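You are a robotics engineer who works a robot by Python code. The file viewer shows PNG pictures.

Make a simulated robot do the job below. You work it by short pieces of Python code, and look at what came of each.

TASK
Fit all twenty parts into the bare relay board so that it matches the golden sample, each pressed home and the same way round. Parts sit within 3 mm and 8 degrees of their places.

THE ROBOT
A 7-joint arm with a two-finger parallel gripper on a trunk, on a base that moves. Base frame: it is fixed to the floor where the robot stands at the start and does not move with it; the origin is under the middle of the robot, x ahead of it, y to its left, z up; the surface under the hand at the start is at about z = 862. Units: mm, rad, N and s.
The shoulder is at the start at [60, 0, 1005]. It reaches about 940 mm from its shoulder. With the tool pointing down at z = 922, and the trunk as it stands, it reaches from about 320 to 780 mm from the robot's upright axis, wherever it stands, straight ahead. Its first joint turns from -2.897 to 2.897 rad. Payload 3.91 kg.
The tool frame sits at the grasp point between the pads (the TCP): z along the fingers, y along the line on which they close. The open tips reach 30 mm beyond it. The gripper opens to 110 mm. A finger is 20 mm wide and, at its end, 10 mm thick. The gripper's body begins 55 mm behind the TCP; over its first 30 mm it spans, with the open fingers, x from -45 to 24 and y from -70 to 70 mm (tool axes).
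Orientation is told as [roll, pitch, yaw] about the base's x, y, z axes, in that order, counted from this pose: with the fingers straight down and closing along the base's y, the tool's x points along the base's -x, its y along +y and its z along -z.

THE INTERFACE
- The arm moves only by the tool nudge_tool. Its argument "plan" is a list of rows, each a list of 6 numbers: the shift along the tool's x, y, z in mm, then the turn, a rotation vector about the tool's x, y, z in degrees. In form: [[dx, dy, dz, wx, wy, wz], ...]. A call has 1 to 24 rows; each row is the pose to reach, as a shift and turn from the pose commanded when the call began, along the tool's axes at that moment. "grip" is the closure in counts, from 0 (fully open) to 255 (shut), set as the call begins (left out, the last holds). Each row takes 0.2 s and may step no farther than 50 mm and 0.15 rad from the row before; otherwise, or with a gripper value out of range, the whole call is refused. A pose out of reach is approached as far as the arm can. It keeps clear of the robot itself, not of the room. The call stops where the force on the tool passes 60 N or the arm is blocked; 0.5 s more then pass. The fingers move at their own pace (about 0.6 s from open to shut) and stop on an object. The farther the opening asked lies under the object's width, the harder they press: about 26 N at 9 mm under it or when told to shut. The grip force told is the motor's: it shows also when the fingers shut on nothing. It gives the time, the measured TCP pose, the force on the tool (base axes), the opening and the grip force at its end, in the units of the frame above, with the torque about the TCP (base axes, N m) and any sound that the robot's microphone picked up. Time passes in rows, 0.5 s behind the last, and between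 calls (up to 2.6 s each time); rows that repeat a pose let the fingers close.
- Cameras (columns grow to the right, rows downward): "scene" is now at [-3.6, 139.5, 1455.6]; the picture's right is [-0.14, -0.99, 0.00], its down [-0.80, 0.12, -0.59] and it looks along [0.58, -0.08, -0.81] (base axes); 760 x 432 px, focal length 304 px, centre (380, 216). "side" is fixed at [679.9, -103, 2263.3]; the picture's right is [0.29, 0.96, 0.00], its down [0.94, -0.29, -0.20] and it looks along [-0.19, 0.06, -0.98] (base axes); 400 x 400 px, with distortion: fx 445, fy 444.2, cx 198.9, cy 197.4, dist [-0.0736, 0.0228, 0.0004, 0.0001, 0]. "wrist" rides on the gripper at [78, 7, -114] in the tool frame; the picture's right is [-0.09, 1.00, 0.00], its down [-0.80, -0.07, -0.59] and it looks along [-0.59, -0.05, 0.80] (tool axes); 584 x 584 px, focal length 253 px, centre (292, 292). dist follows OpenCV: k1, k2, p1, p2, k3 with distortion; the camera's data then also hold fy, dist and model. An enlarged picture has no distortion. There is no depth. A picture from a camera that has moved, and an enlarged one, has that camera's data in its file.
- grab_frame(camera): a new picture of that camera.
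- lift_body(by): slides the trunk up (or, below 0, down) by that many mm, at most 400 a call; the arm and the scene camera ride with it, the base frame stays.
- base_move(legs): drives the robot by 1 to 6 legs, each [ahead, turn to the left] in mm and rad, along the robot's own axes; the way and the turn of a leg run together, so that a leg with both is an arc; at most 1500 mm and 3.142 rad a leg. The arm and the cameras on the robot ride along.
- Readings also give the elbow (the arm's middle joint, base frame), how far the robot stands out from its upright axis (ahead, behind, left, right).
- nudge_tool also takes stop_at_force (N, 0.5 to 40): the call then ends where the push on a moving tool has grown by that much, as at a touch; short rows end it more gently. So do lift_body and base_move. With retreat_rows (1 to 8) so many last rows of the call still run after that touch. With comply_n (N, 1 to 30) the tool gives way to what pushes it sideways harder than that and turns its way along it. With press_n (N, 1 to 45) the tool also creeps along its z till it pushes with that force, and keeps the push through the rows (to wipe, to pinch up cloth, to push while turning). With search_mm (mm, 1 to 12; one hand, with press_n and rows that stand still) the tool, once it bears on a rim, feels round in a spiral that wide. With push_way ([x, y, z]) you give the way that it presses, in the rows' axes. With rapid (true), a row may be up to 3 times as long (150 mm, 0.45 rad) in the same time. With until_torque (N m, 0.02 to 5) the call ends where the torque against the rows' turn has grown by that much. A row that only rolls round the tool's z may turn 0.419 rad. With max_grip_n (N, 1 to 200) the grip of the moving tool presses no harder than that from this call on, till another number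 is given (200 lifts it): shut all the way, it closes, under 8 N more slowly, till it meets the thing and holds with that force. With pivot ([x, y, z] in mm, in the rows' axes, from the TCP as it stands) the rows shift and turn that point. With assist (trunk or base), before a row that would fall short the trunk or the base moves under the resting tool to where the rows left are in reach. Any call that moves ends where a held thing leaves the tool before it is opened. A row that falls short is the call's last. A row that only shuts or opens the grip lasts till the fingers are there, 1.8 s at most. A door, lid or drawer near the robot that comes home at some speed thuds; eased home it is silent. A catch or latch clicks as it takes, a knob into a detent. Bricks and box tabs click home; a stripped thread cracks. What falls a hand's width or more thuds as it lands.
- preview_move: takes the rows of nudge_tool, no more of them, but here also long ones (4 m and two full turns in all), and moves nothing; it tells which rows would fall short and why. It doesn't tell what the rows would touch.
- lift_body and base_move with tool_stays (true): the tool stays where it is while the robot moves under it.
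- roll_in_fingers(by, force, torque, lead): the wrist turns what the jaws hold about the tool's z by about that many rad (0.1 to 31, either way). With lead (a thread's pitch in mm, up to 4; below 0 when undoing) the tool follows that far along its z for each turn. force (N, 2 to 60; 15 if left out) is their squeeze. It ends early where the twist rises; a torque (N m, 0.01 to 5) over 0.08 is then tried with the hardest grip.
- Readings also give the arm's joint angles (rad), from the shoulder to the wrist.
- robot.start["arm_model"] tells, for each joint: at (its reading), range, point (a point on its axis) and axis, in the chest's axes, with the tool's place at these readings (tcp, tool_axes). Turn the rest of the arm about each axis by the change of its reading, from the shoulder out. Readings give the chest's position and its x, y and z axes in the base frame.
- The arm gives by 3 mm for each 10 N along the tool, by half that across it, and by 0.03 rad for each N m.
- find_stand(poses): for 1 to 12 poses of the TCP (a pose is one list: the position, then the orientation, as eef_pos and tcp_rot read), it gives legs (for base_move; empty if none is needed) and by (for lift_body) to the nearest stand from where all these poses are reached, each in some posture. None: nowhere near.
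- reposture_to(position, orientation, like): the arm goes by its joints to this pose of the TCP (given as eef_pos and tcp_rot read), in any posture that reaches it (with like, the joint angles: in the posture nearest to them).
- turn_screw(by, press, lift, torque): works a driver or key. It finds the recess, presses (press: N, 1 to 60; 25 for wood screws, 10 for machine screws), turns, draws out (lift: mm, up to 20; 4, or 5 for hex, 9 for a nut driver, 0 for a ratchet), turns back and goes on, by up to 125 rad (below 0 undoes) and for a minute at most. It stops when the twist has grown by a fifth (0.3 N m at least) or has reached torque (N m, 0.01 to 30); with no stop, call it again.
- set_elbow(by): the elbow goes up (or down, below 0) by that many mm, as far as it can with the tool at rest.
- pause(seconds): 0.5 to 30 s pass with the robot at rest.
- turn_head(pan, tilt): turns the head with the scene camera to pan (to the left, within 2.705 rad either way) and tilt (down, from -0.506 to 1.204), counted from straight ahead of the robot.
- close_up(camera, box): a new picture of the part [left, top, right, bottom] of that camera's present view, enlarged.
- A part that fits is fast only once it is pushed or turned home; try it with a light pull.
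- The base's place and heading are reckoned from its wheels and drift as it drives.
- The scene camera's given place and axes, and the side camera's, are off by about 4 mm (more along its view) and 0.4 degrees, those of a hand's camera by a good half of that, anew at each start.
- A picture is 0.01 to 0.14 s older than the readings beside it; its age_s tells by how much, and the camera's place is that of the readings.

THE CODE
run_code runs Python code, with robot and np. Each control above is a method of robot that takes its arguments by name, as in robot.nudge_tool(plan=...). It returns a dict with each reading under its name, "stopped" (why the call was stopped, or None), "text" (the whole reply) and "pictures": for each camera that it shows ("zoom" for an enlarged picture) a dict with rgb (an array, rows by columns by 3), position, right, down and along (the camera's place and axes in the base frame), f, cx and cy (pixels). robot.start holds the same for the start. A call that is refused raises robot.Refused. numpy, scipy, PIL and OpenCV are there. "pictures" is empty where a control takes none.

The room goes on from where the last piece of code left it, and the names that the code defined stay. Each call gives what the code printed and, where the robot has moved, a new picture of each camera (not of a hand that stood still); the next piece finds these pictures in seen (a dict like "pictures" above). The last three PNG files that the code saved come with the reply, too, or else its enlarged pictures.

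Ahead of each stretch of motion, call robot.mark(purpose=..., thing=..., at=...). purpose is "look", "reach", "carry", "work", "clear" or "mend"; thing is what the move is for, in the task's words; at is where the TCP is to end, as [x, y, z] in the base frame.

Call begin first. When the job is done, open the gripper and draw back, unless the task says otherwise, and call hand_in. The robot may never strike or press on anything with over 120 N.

Request:
begin()

```text
The code runs in /workdir/runs/start0.
clock: 0.0
eef_pos: [412.0, -10.1, 1100.5]
tcp_rot: [-0.001, 0.0, 0.0]
force: [-0.4, 0.4, 0.0]
wrist_torque: [-0.02, -0.01, -0.02]
finger_gap: 110.0
grasp_force: 0.0
joint angles: [0.0, -0.075, -0.028, 1.986, -0.002, 1.23, -0.026]
elbow: [70.3, -0.4, 1385.8]
trunk travel left (down, up): [-450.0, 160.0]
robot x, y, heading: [0.0, -1.5, 0.0]
stands out: [457.0, 250.0, 258.0, 258.0]
chest position: [0.9, -0.4, 1004.3]
chest axes: [[1.0, 0.0, 0.0], [0.0, 1.0, -0.0001], [0.0, 0.0001, 1.0]]
head pan, tilt: [-0.145, 0.946]
at 0 s; pictures: scene, wrist, side
```

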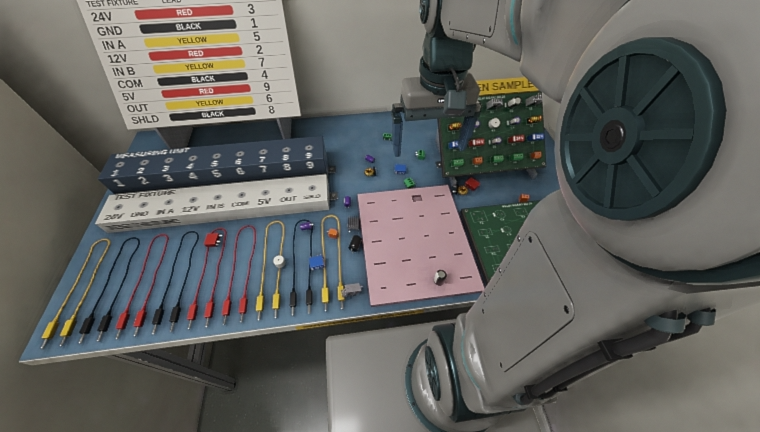

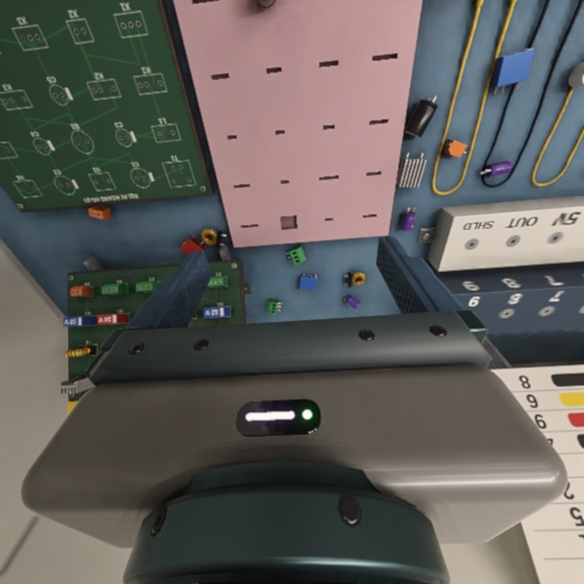

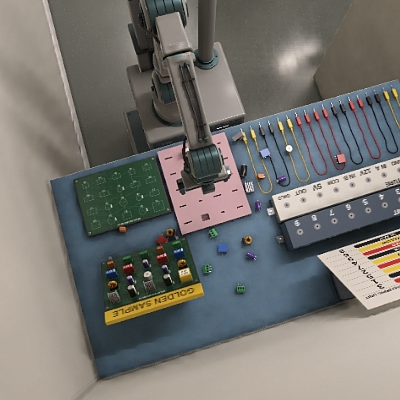

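```python
import os, json
print(os.getcwd(), os.listdir('.'))
print(robot.start.keys())
for k,v in robot.start.items():
    if k not in ('pictures','text'): print(k, v)
for c,p in robot.start['pictures'].items():
    print(c, {k:(v if k!='rgb' else v.shape) for k,v in p.items()})
r=robot.close_up(camera='side', box=[60,140,190,250])
r=robot.close_up(camera='side', box=[90,220,220,340])
r=robot.close_up(camera='side', box=[180,170,310,300])
print(r['text'])
print({k:(v if k!='rgb' else v.shape) for k,v in r['pictures']['zoom'].items()})
```

```text
/workdir/runs/start0 ['now.json', '.link', '.new', '.mark', '.shown', 'printed.txt', 'pics']
dict_keys(['stopped', 'text', 'clock', 'eef_pos', 'tcp_rot', 'force', 'wrist_torque', 'finger_gap', 'grasp_force', 'joint angles', 'elbow', 'trunk travel left (down, up)', 'robot x, y, heading', 'stands out', 'chest position', 'chest axes', 'head pan, tilt', 'pictures', 'arm_model'])
stopped None
clock 0.0
eef_pos [412.0, -10.1, 1100.5]
tcp_rot [-0.001, 0.0, 0.0]
force [-0.4, 0.4, 0.0]
wrist_torque [-0.02, -0.01, -0.02]
finger_gap 110.0
grasp_force 0.0
joint angles [0.0, -0.075, -0.028, 1.986, -0.002, 1.23, -0.026]
elbow [70.3, -0.4, 1385.8]
trunk travel left (down, up) [-450.0, 160.0]
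robot x, y, heading [0.0, -1.5, 0.0]
stands out [457.0, 250.0, 258.0, 258.0]
chest position [0.9, -0.4, 1004.3]
chest axes [[1.0, 0.0, 0.0], [0.0, 1.0, -0.0001], [0.0, 0.0001, 1.0]]
head pan, tilt [-0.145, 0.946]
arm_model {'at': [-0.00052, -0.07487, -0.02845, 1.98636, -0.00227, 1.22993, -0.02705], 'range': [[-2.86234, 2.86234], [-1.46608, 2.05949], [-2.56563, 2.56563], [0.03491, 2.56563], [-2.86234, 2.86234], [-2.00713, 2.00713], [-3.00197, 3.00197]], 'point': [[60.0, -0.1, -159.9], [60.0, -0.1, 0.1], [51.5, -0.1, 113.7], [69.2, -1.2, 381.8], [187.4, -4.5, 380.0], [411.6, -10.5, 300.5], [411.6, -10.5, 230.5]], 'axis': [[0.0, 0.0001, -1.0], [-0.0004, 1.0, 0.0001], [-0.0748, -0.0001, 0.9972], [0.0278, 0.9996, 0.0022], [0.9421, -0.0255, -0.3342], [0.0271, 0.9996, 0.0], [0.0001, 0.0, -1.0]], 'slides': [False, False, False, False, False, False, False], 'tcp': [411.6, -10.5, 95.5], 'tool_axes': [[-1.0, 0.0001, -0.0001], [0.0001, 1.0, 0.0], [0.0001, 0.0, -1.0]]}
scene {'position': array([  -3.6,  139.5, 1455.6]), 'right': array([-1.441e-01, -9.896e-01,  1.000e-04]), 'down': array([-0.8024,  0.1168, -0.5852]), 'along': array([ 0.5791, -0.0844, -0.8109]), 'f': 303.8, 'cx': 380.0, 'cy': 216.0, 'age_s': 0.05, 'rgb': (432, 760, 3)}
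wrist {'position': array([ 334. ,   -4. , 1214.2]), 'right': array([ 0.0885,  0.9961, -0.0014]), 'down': array([ 0.8008, -0.0703,  0.5947]), 'along': array([ 0.5923, -0.0538, -0.8039]), 'f': 253.1, 'cx': 292.0, 'cy': 292.0, 'age_s': 0.042, 'rgb': (584, 584, 3)}
side {'position': array([ 679.9, -103. , 2263.3]), 'right': array([0.2923, 0.9563, 0.    ]), 'down': array([ 0.9371, -0.2864, -0.1995]), 'along': array([-0.1907,  0.0583, -0.9799]), 'f': 445.0, 'cx': 198.9, 'cy': 197.4, 'fy': 444.2, 'dist': array([-0.0736,  0.0228,  0.0004,  0.0001,  0.    ]), 'model': 'radial', 'age_s': 0.055, 'rgb': (400, 400, 3)}
3.05 times; it has an f, cx and cy of its own
{'position': array([ 679.9, -103. , 2263.3]), 'right': array([0.2923, 0.9563, 0.    ]), 'down': array([ 0.9371, -0.2864, -0.1995]), 'along': array([-0.1907,  0.0583, -0.9799]), 'f': 1357.3, 'cx': 58.1, 'cy': 84.0, 'age_s': 0.055, 'rgb': (400, 400, 3)}
at 0 s; pictures: 002_zoom.png, 003_zoom.png, 004_zoom.png
```

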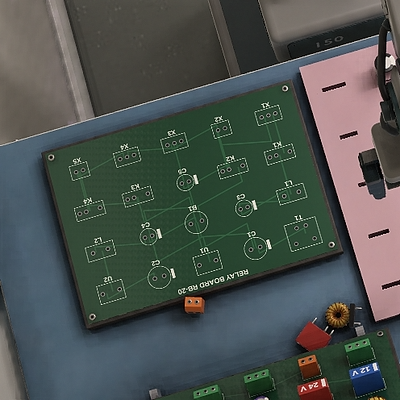

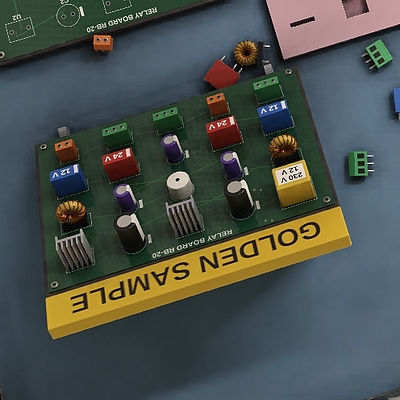

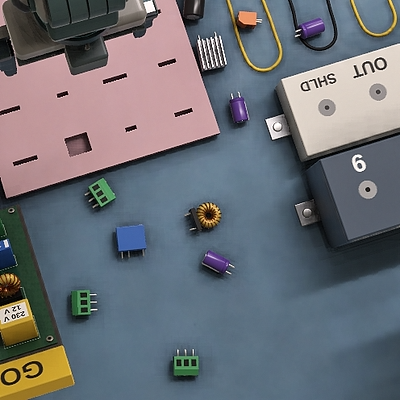

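```python
import cv2, time
from PIL import Image
def zoom(cam, box):
    r=robot.close_up(camera=cam, box=[float(b) for b in box])
    return r['pictures']['zoom']
def save(name, rgb): Image.fromarray(np.ascontiguousarray(rgb).astype(np.uint8)).save(name)
t=time.time()
z=zoom('scene',[340,130,467,202]); print(z['rgb'].shape, z['f'], z['cx'], z['cy'], time.time()-t)
z2=zoom('wrist',[240,230,340,330]); print(z2['rgb'].shape, z2['f'], z2['cx'], z2['cy'], time.time()-t)
z3=zoom('side',[100,230,167,297]); print(z3['rgb'].shape, z3['f'], z3['cx'], z3['cy'], time.time()-t)
print(open('now.json').read()[:1500]); print(os.listdir('pics'))
```

```text
(432, 760, 3) 1818.2 239.4 515.2 0.6024549007415771
(584, 584, 3) 1478.1 303.7 362.1 1.076991081237793
(400, 400, 3) 2624.5 587.6 -192.8 1.4674489498138428
{"scene": "pics/001_scene", "wrist": "pics/001_wrist", "side": "pics/001_side"}
['001_scene.png', '007_zoom.json', '004_zoom.png', '000_scene.png', '003_zoom.json', '005_zoom.png', '002_zoom.json', '000_wrist.json', '000_scene.json', '001_wrist.json', '007_zoom.png', '001_side.png', '001_side.json', '001_wrist.png', '000_wrist.png', '006_zoom.json', '006_zoom.png', '004_zoom.json', '000_side.json', '003_zoom.png', '002_zoom.png', '005_zoom.json', '001_scene.json', '000_side.png']
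at 0 s; pictures: 005_zoom.png, 006_zoom.png, 007_zoom.png
```

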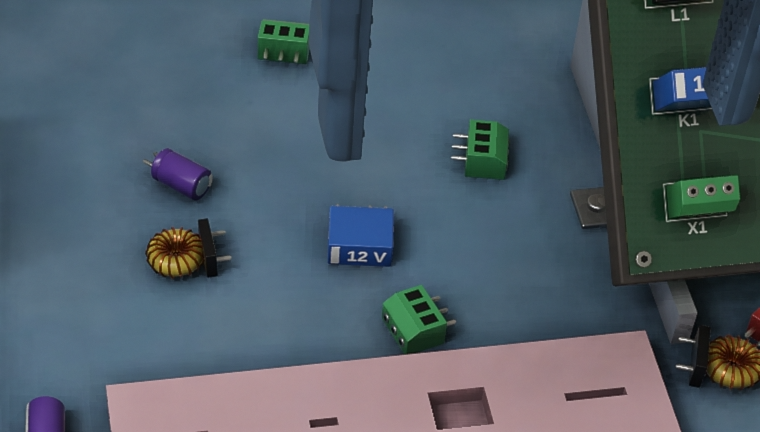

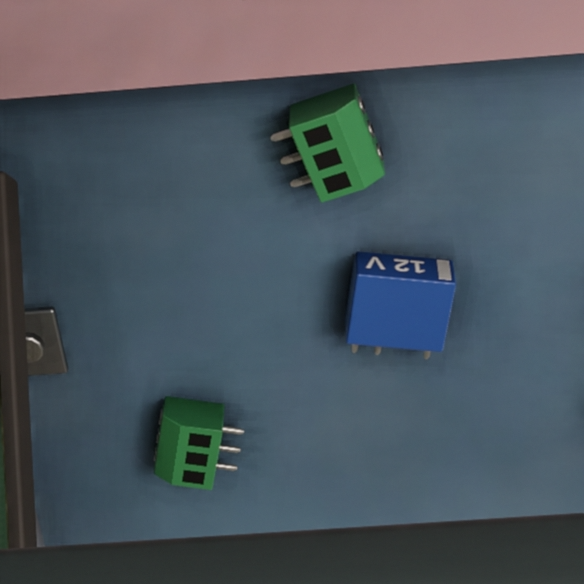

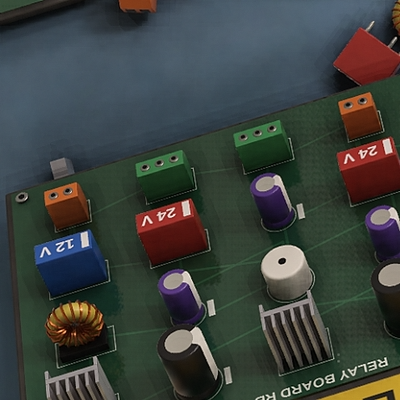

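```python
BASEF={'scene':303.8,'wrist':253.1,'side':445.0}
SIZE={'scene':(760,432),'wrist':(584,584),'side':(400,400)}
CEN={'scene':(380,216),'wrist':(292,292),'side':(198.9,197.4)}
def mosaic(cam, box, s=6.0):
    W,H=SIZE[cam]; f0=BASEF[cam]; cx0,cy0=CEN[cam]
    l,t,r,b=box
    tw,th=W/s,H/s
    F=f0*s; CX=(cx0-l)*s; CY=(cy0-t)*s
    out=np.zeros((int((b-t)*s),int((r-l)*s),3),np.uint8)
    ov=0.9 if cam=='side' else 0.97
    nx=max(1,int(np.ceil(((r-l)-tw)/(tw*ov)))+1); ny=max(1,int(np.ceil(((b-t)-th)/(th*ov)))+1)
    xs=np.linspace(l,r-tw,nx) if nx>1 else [(l+r-tw)/2]; ys=np.linspace(t,b-th,ny) if ny>1 else [(t+b-th)/2]
    for y in ys:
        for x in xs:
            x=min(max(x,0),W-tw); y=min(max(y,0),H-th)
            z=zoom(cam,[x,y,x+tw,y+th])
            k=F/z['f']
            M=np.array([[k,0,CX-k*z['cx']+0.5*(k-1)],[0,k,CY-k*z['cy']+0.5*(k-1)]])
            w=cv2.warpAffine(z['rgb'],M,(out.shape[1],out.shape[0]),flags=cv2.INTER_CUBIC,borderMode=cv2.BORDER_REPLICATE)
            m=cv2.warpAffine(np.ones(z['rgb'].shape[:2],np.uint8),M,(out.shape[1],out.shape[0]),flags=cv2.INTER_NEAREST)
            out[m>0]=w[m>0]
    return dict(rgb=out,position=z['position'],right=z['right'],down=z['down'],along=z['along'],f=F,cx=CX,cy=CY)
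S0=mosaic('scene',[190,80,560,320]); save('S0.png',S0['rgb'])
D0=mosaic('side',[60,120,360,330]); save('D0.png',D0['rgb'])
W0=mosaic('wrist',[0,0,584,400],s=4); save('W0.png',W0['rgb'])
```

```text
at 0 s; pictures: D0.png
```

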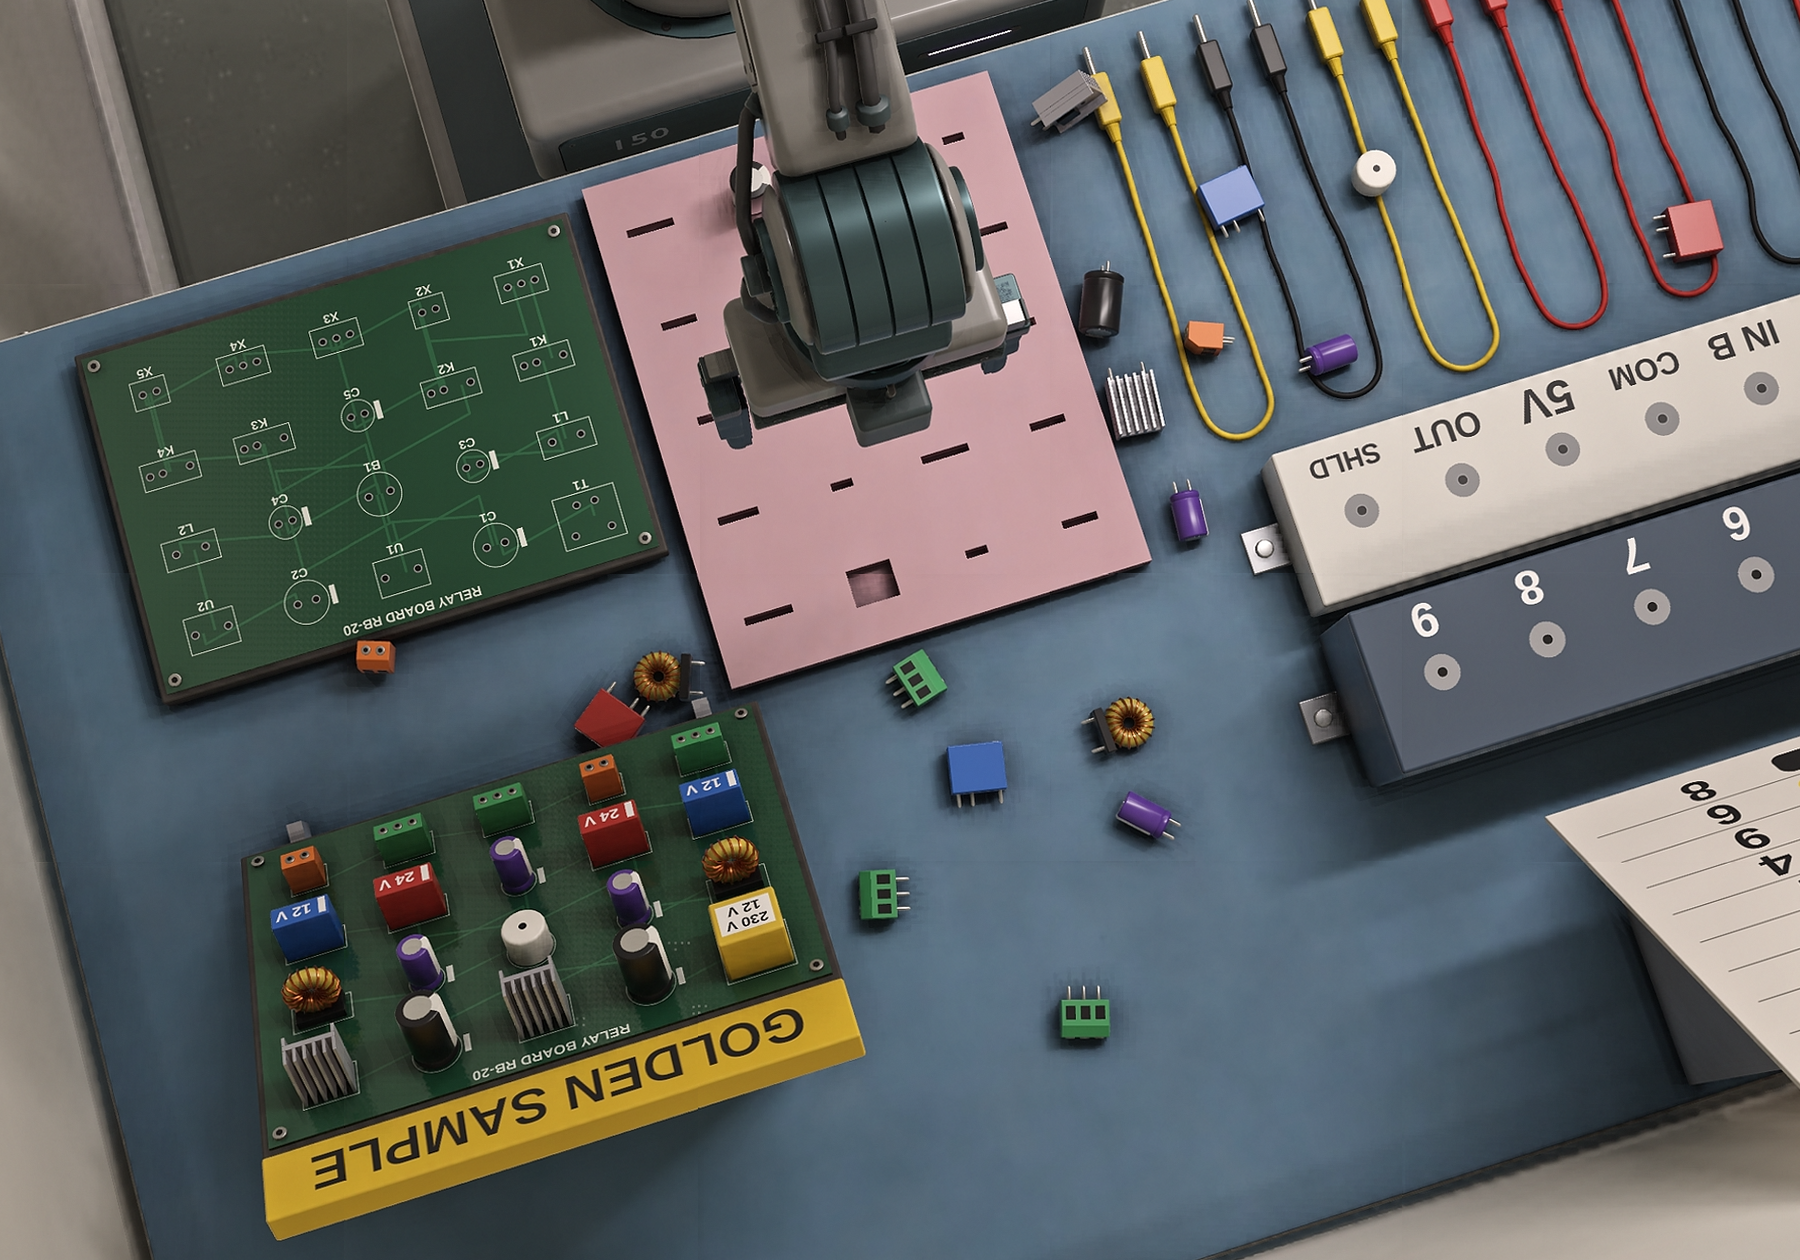

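View /workdir/runs/start0/S0.png

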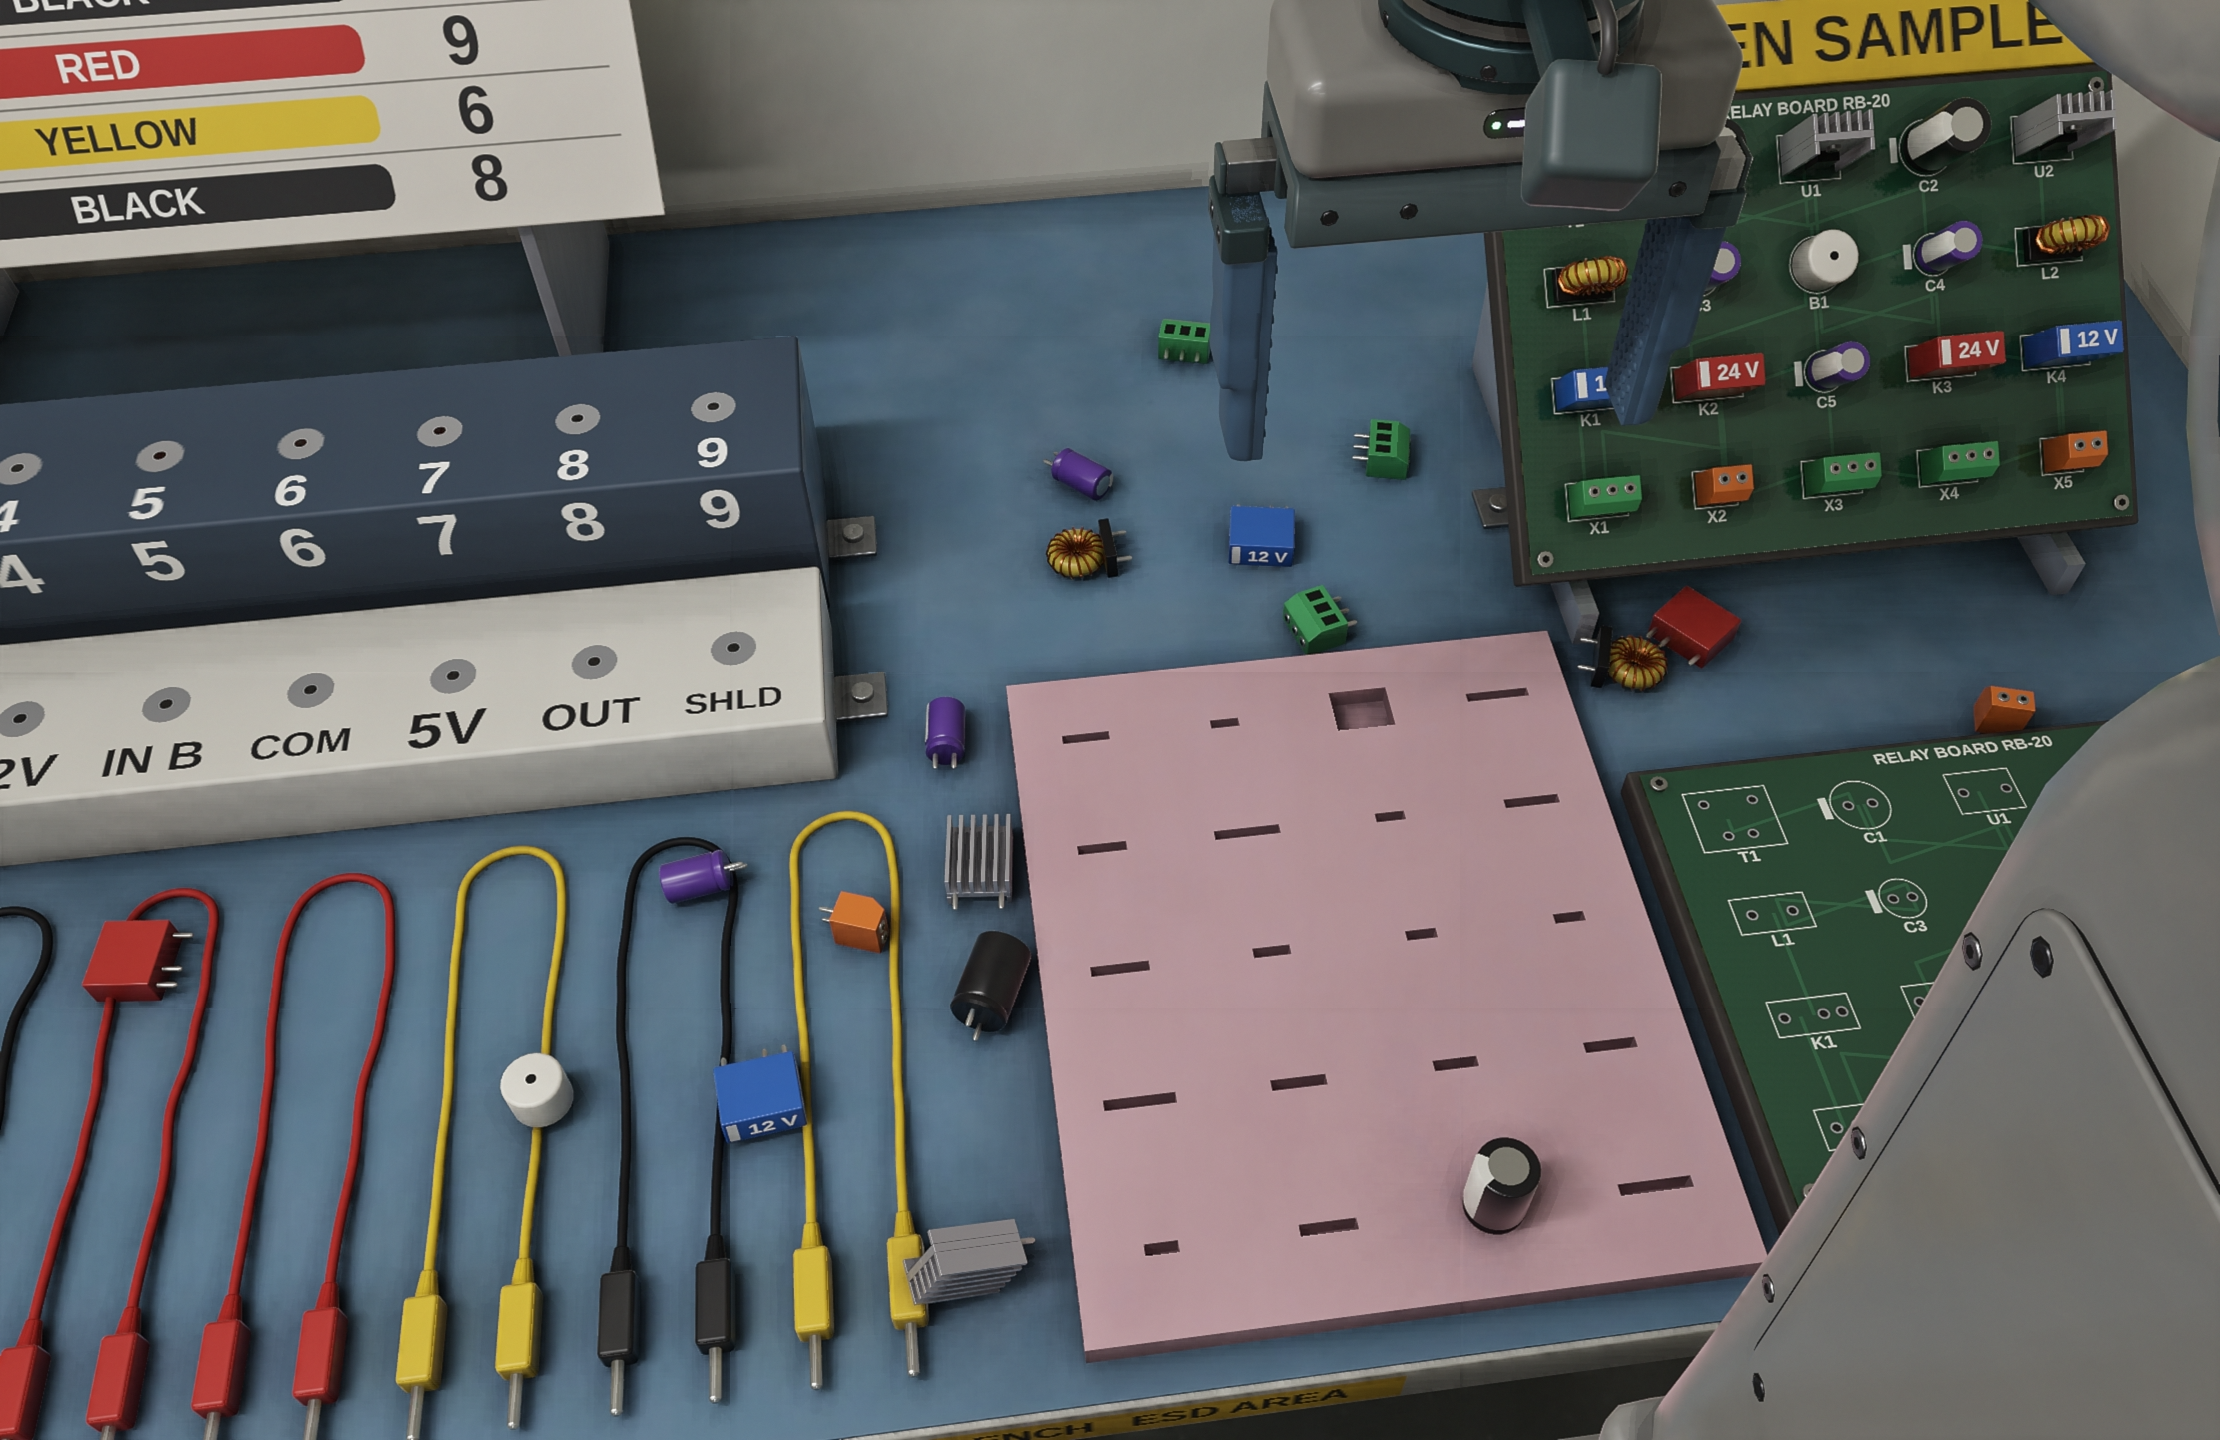

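View /workdir/runs/start0/W0.png

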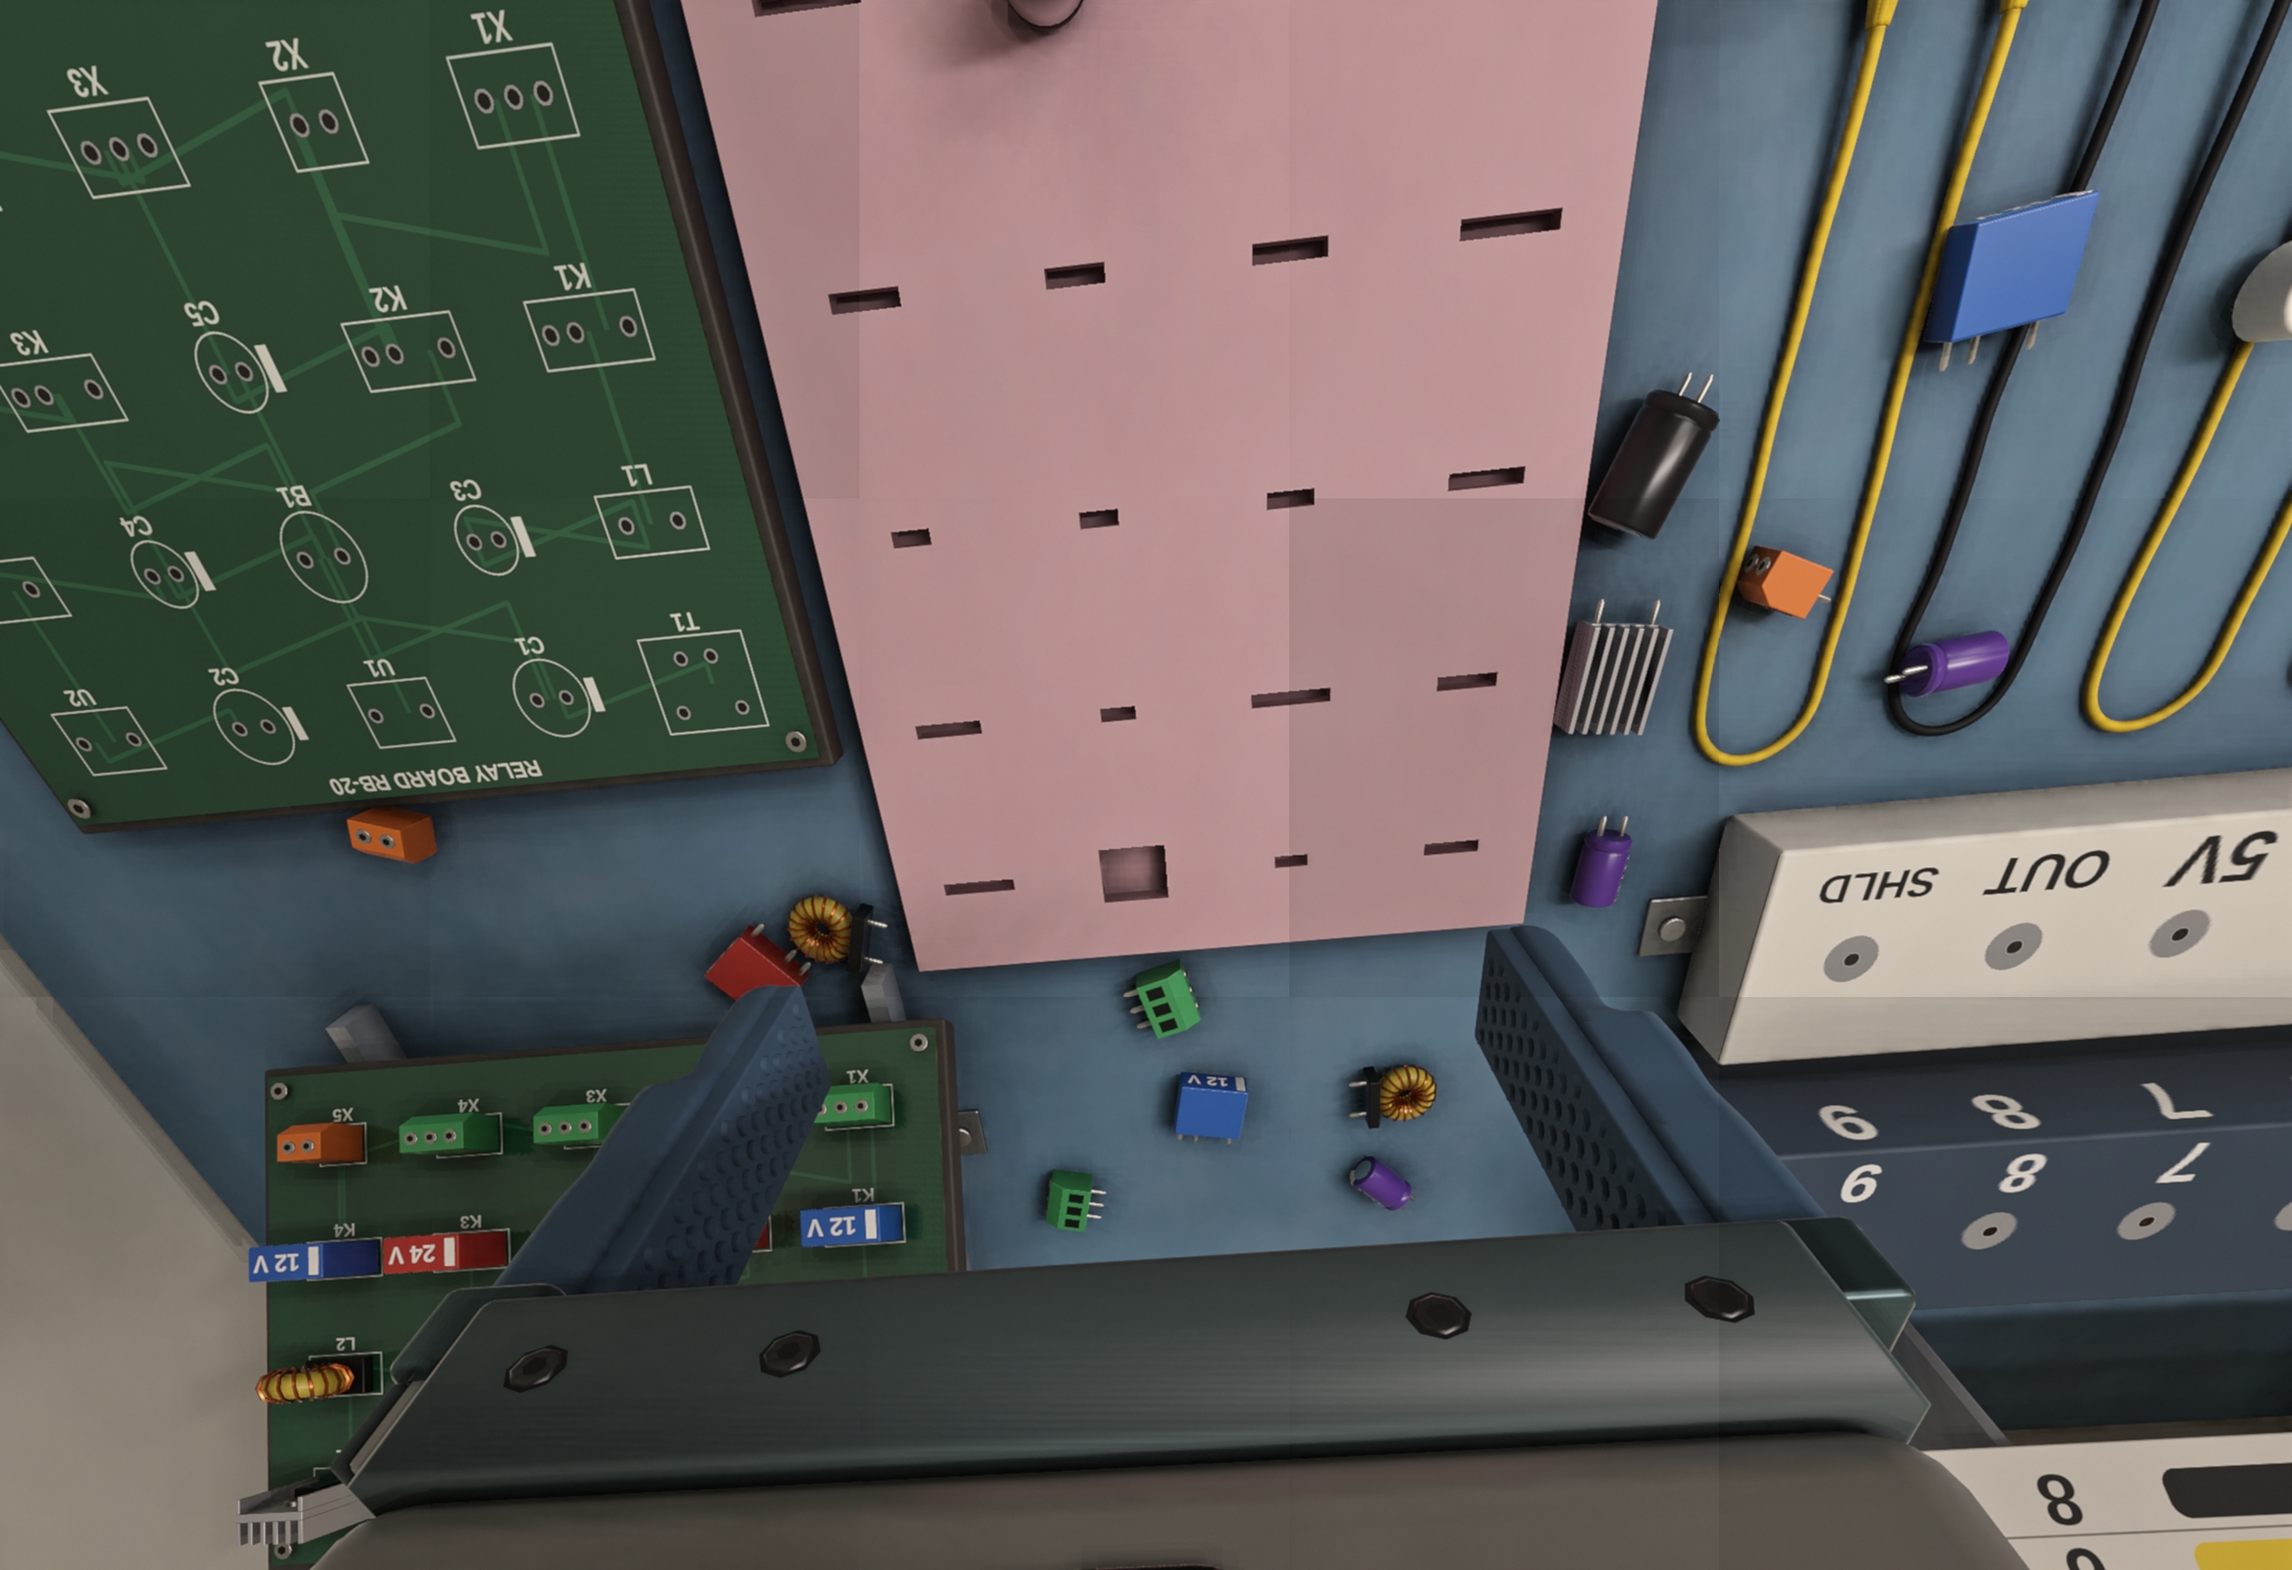

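```python
D1=mosaic('side',[0,0,400,400],s=4); save('D1.png',D1['rgb'])
S1=mosaic('scene',[0,0,760,432],s=2.5); save('S1.png',S1['rgb'])
```

```text
at 0 s; pictures: D1.png, S1.png
```

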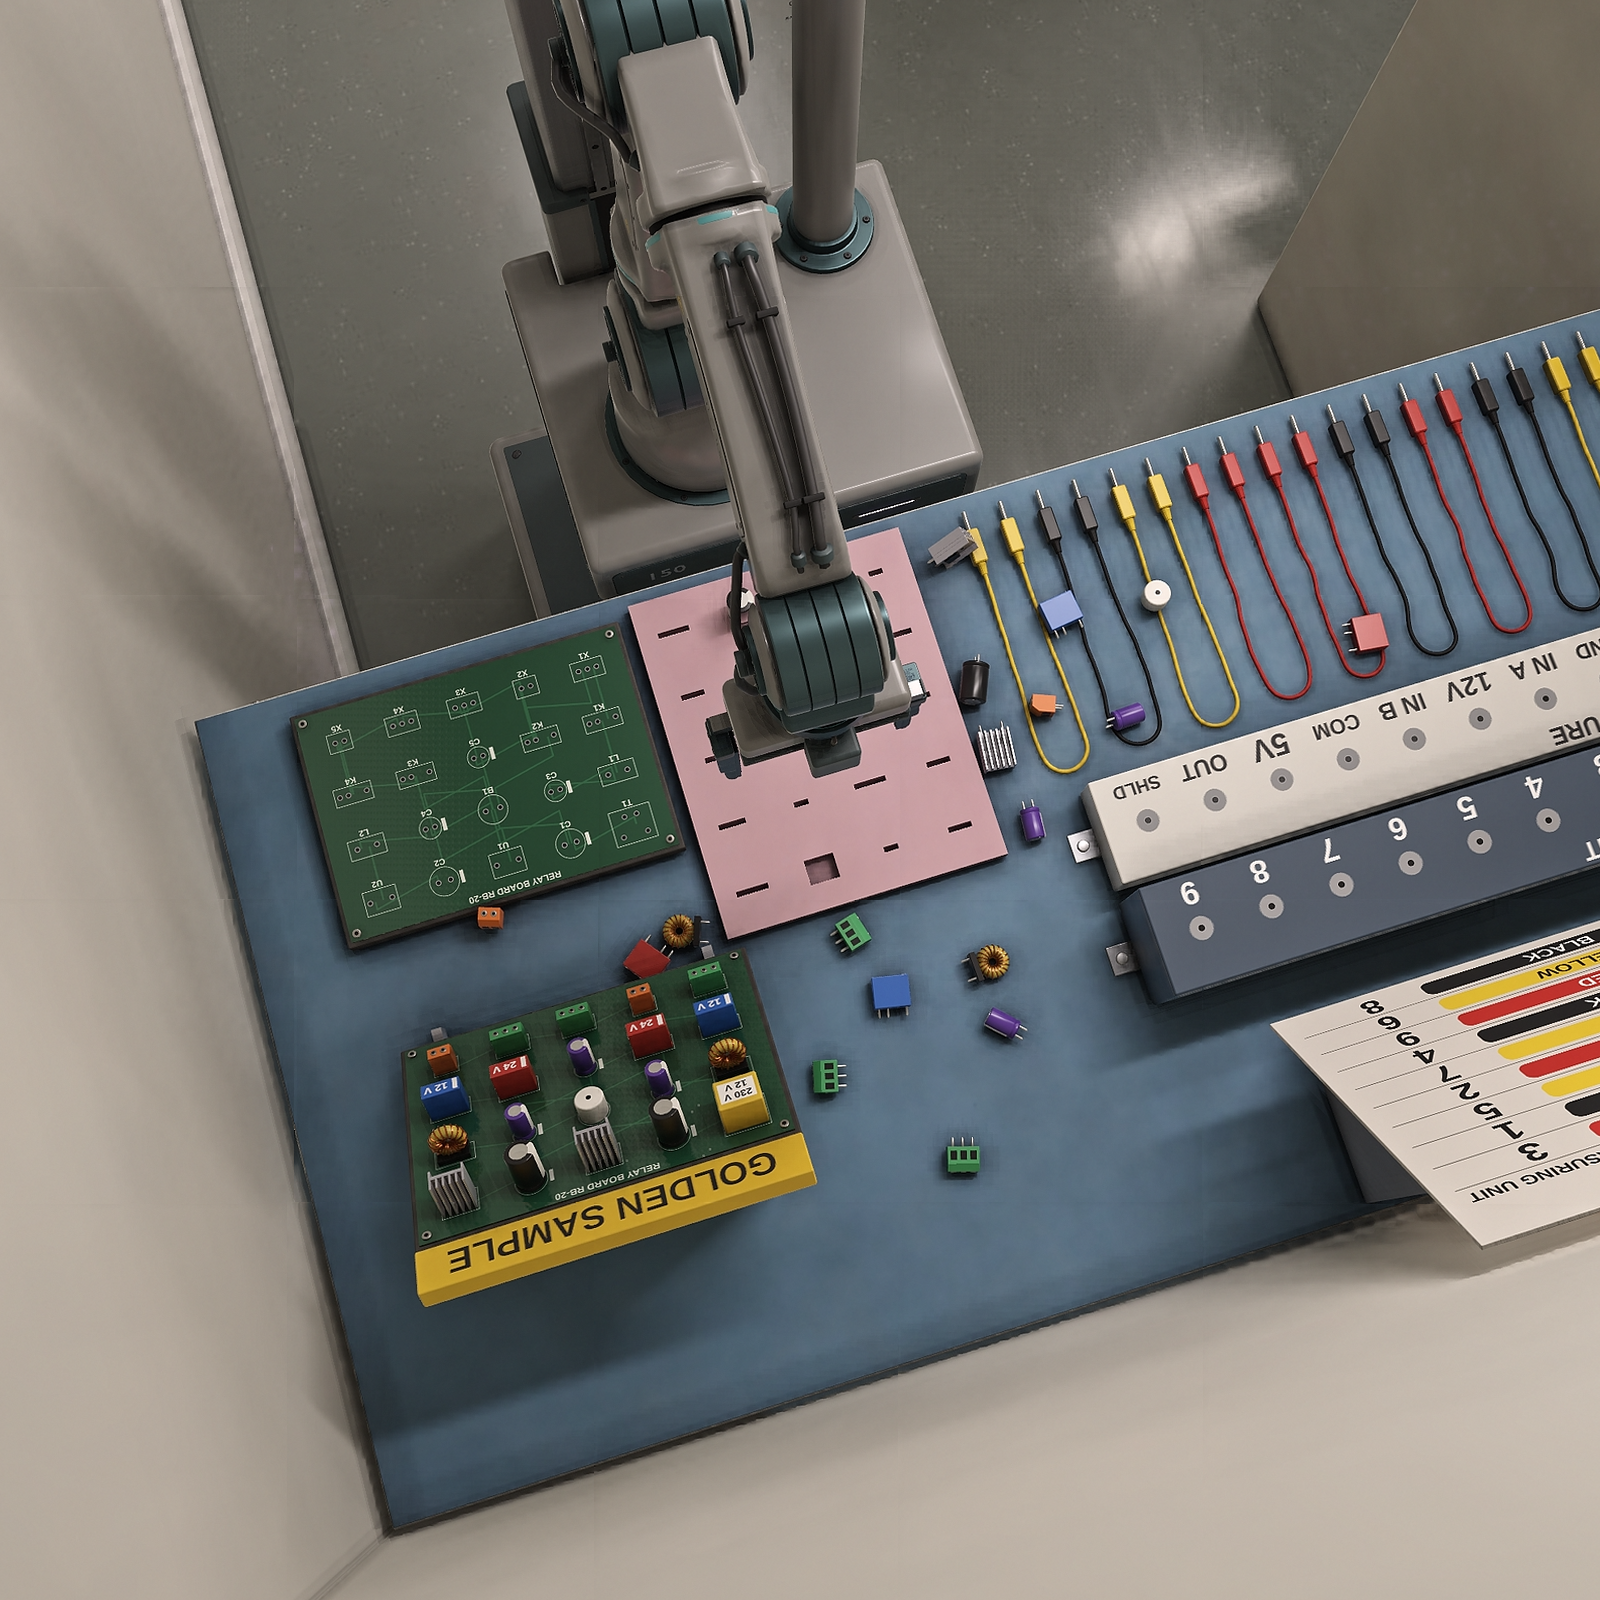

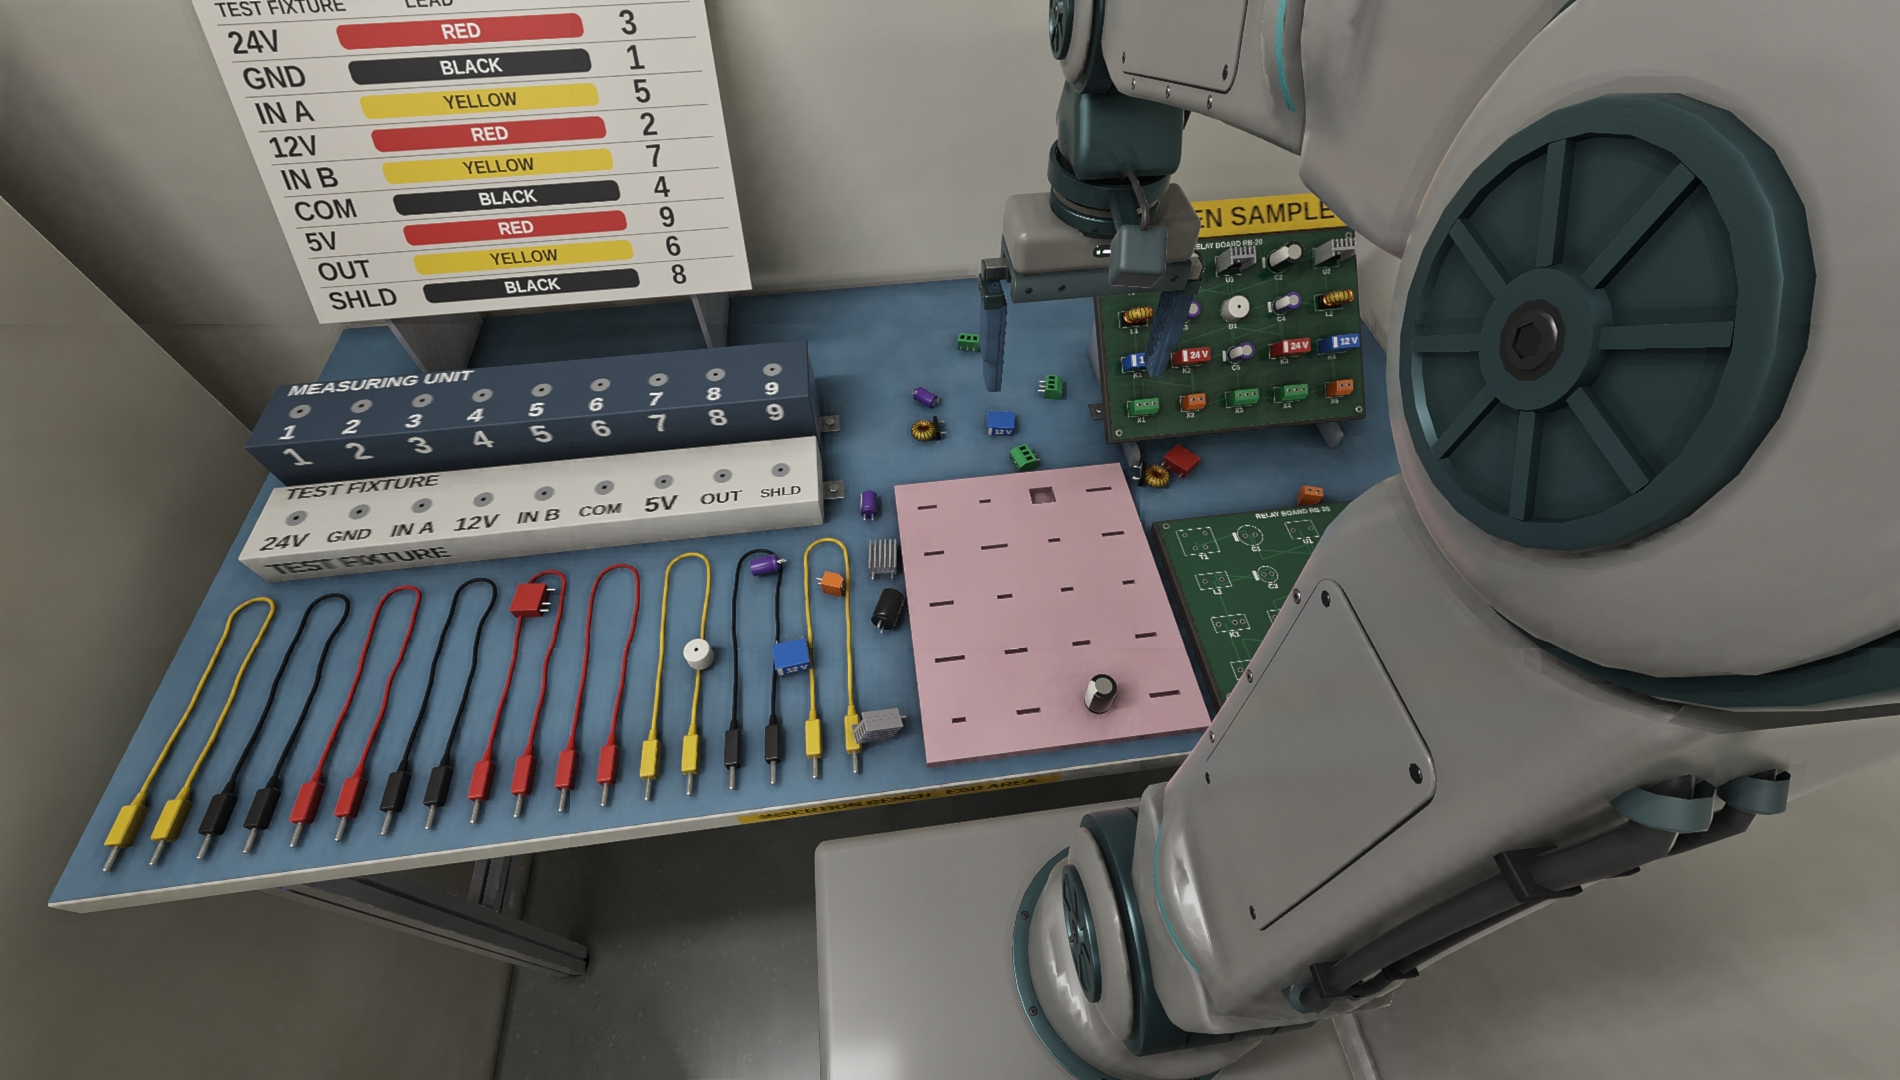

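```python
from scipy.spatial.transform import Rotation as Rot
from scipy.optimize import least_squares
np.set_printoptions(precision=2,suppress=True,linewidth=150)
def camR(c):
    R=np.array([c['right'],c['down'],c['along']],float).T
    u,s,vt=np.linalg.svd(R); return u@vt
def proj(c,P):
    P=np.asarray(P,float); q=(P-c['position'])@camR(c)
    return np.stack([c['f']*q[...,0]/q[...,2]+c['cx'],c['f']*q[...,1]/q[...,2]+c['cy']],-1)
def ray(c,uv):
    uv=np.asarray(uv,float)
    d=np.stack([(uv[...,0]-c['cx'])/c['f'],(uv[...,1]-c['cy'])/c['f'],np.ones(uv.shape[:-1])],-1)@camR(c).T
    return d/np.linalg.norm(d,axis=-1,keepdims=True)
def onz(c,uv,z):
    d=ray(c,uv); t=(z-c['position'][2])/d[...,2]; return c['position']+d*t[...,None]
def tri(obs):
    A=np.zeros((3,3)); b=np.zeros(3)
    for c,uv in obs:
        d=ray(c,uv); M=np.eye(3)-np.outer(d,d); A+=M; b+=M@c['position']
    P=np.linalg.solve(A,b)
    return P,[float(np.linalg.norm(np.cross(P-c['position'],ray(c,uv)))) for c,uv in obs]
k=2336/2324
pts={'foamFL':[(S0,(1007,686)),(D0,(1151,562)),(W0,(1545*k,935*k))],
'foamFR':[(S0,(1547,631)),(D0,(731,688)),(W0,(932*k,984*k))],
'foamNL':[(S0,(1085,1350)),(D0,(988,71))],
'boardscrewFL':[(S0,(1659,783)),(D0,(645,538)),(W0,(807*k,752*k))],
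'boardscrewFR':[(D0,(174.5,680)),(W0,(80*k,820*k))],
'T1hole':[(S0,(1703.5,805)),(D0,(612,525.5)),(W0,(753*k,717*k))],
'K1hole':[(S0,(1784.5,1018)),(D0,(563,355)),(W0,(637*k,330*k))],
'tab':[(S0,(887,715)),(D0,(1241,533)),(W0,(1673*k,913*k))],
'goldscrewNL':[(S0,(1545,559)),(D0,(741,713)),(W0,(931*k,1057*k))],
'goldscrewNR':[(S0,(2122,502)),(D0,(257,861)),(W0,(283*k,1107*k))],
'goldscrewFR':[(S0,(2096,85)),(D0,(279,1133)),(W0,(286*k,1573*k))],
'goldfootL':[(S0,(1585,622)),(D0,(700,705)),(W0,(888*k,992*k))],
'fixturecorner':[(S0,(818,568)),(D0,(1322,615)),(W0,(1745*k,1078*k))],
'meascorner':[(S0,(797,338)),(D0,(1404,775))],
'signcorner':[(S0,(664,214)),(D0,(1546,817))],
}
for n,o in pts.items():
    P,e=tri(o); print(n,P,np.round(e,1))
for uv in [(197,720),(390,1530),(1340,1215),(1600,312)]: print(onz(D1,uv,850))
```

```text
foamFL [505.28 126.18 852.31] [3.  1.9 1.2]
foamFR [ 503.67 -110.76  852.69] [5.2 4.7 1.5]
foamNL [213.78 128.3  843.87] [1.5 1.5]
boardscrewFL [ 413.2  -132.12  856.24] [5.1 5.1 1.4]
boardscrewFR [ 414.61 -386.3   863.66] [2.4 2.4]
T1hole [ 401.01 -147.32  854.56] [5.3 5.2 1.4]
K1hole [ 301.51 -146.74  852.42] [4.7 5.5 1.1]
tab [504.02 178.44 843.51] [2.7 2.4 1. ]
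goldscrewNL [ 520.94 -109.61  880.37] [5.2 4.9 1.3]
goldscrewNR [ 519.43 -370.27  880.69] [8.2 6.8 2.5]
goldscrewFR [ 655.89 -369.43  998.27] [8.4 6.8 2. ]
goldfootL [ 506.96 -129.26  851.36] [5.1 5.  0.8]
fixturecorner [560.61 200.55 878.83] [2.4 1.4 2.7]
meascorner [653.98 199.59 927.06] [2.9 2.9]
signcorner [693.98 249.22 967.74] [2.7 2.7]
[ 206.4  -469.51  850.  ]
[ 856.01 -473.64  850.  ]
[848.53 285.33 850.  ]
[206.82 762.53 850.  ]
at 0 s; pictures: none, as the robot has not moved
```

```python
def ortho(c,x0,x1,y0,y1,z,res=0.2):
    # top view as seen from the robot: up=+x, right=-y
    xs=x1-(np.arange(int(round((x1-x0)/res)))+0.5)*res; ys=y1-(np.arange(int(round((y1-y0)/res)))+0.5)*res
    X,Y=np.meshgrid(xs,ys,indexing='ij')
    P=np.stack([X,Y,np.full_like(X,z)],-1)
    uv=(proj(c,P)-0.5).astype(np.float32)
    behind=((P-c['position'])@np.asarray(c['along']))<1
    uv[behind]=-100
    return cv2.remap(c['rgb'],uv[...,0],uv[...,1],cv2.INTER_CUBIC)
def gridify(img,x0,x1,y0,y1,res,step=10,lab=None):
    img=img.copy(); ov=img.copy(); lab=lab or step
    for x in np.arange(np.ceil(x0/step)*step,x1,step):
        r=int(round((x1-x)/res)); cv2.line(ov,(0,r),(img.shape[1],r),(255,255,0),1)
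    for y in np.arange(np.ceil(y0/step)*step,y1,step):
        cc=int(round((y1-y)/res)); cv2.line(ov,(cc,0),(cc,img.shape[0]),(255,255,0),1)
    img=cv2.addWeighted(img,0.75,ov,0.25,0)
    for x in np.arange(np.ceil(x0/lab)*lab,x1,lab):
        cv2.putText(img,'%g'%x,(2,int((x1-x)/res)-2),0,0.45,(255,255,0),1,cv2.LINE_AA)
    for y in np.arange(np.ceil(y0/lab)*lab,y1,lab):
        cv2.putText(img,'%g'%y,(int((y1-y)/res)+2,14),0,0.45,(255,255,0),1,cv2.LINE_AA)
    return img
o=ortho(D0,220,440,-410,-110,860,0.2); save('o.png',gridify(o,220,440,-410,-110,0.2,10,20))
```

```text
at 0 s; pictures: o.png
```

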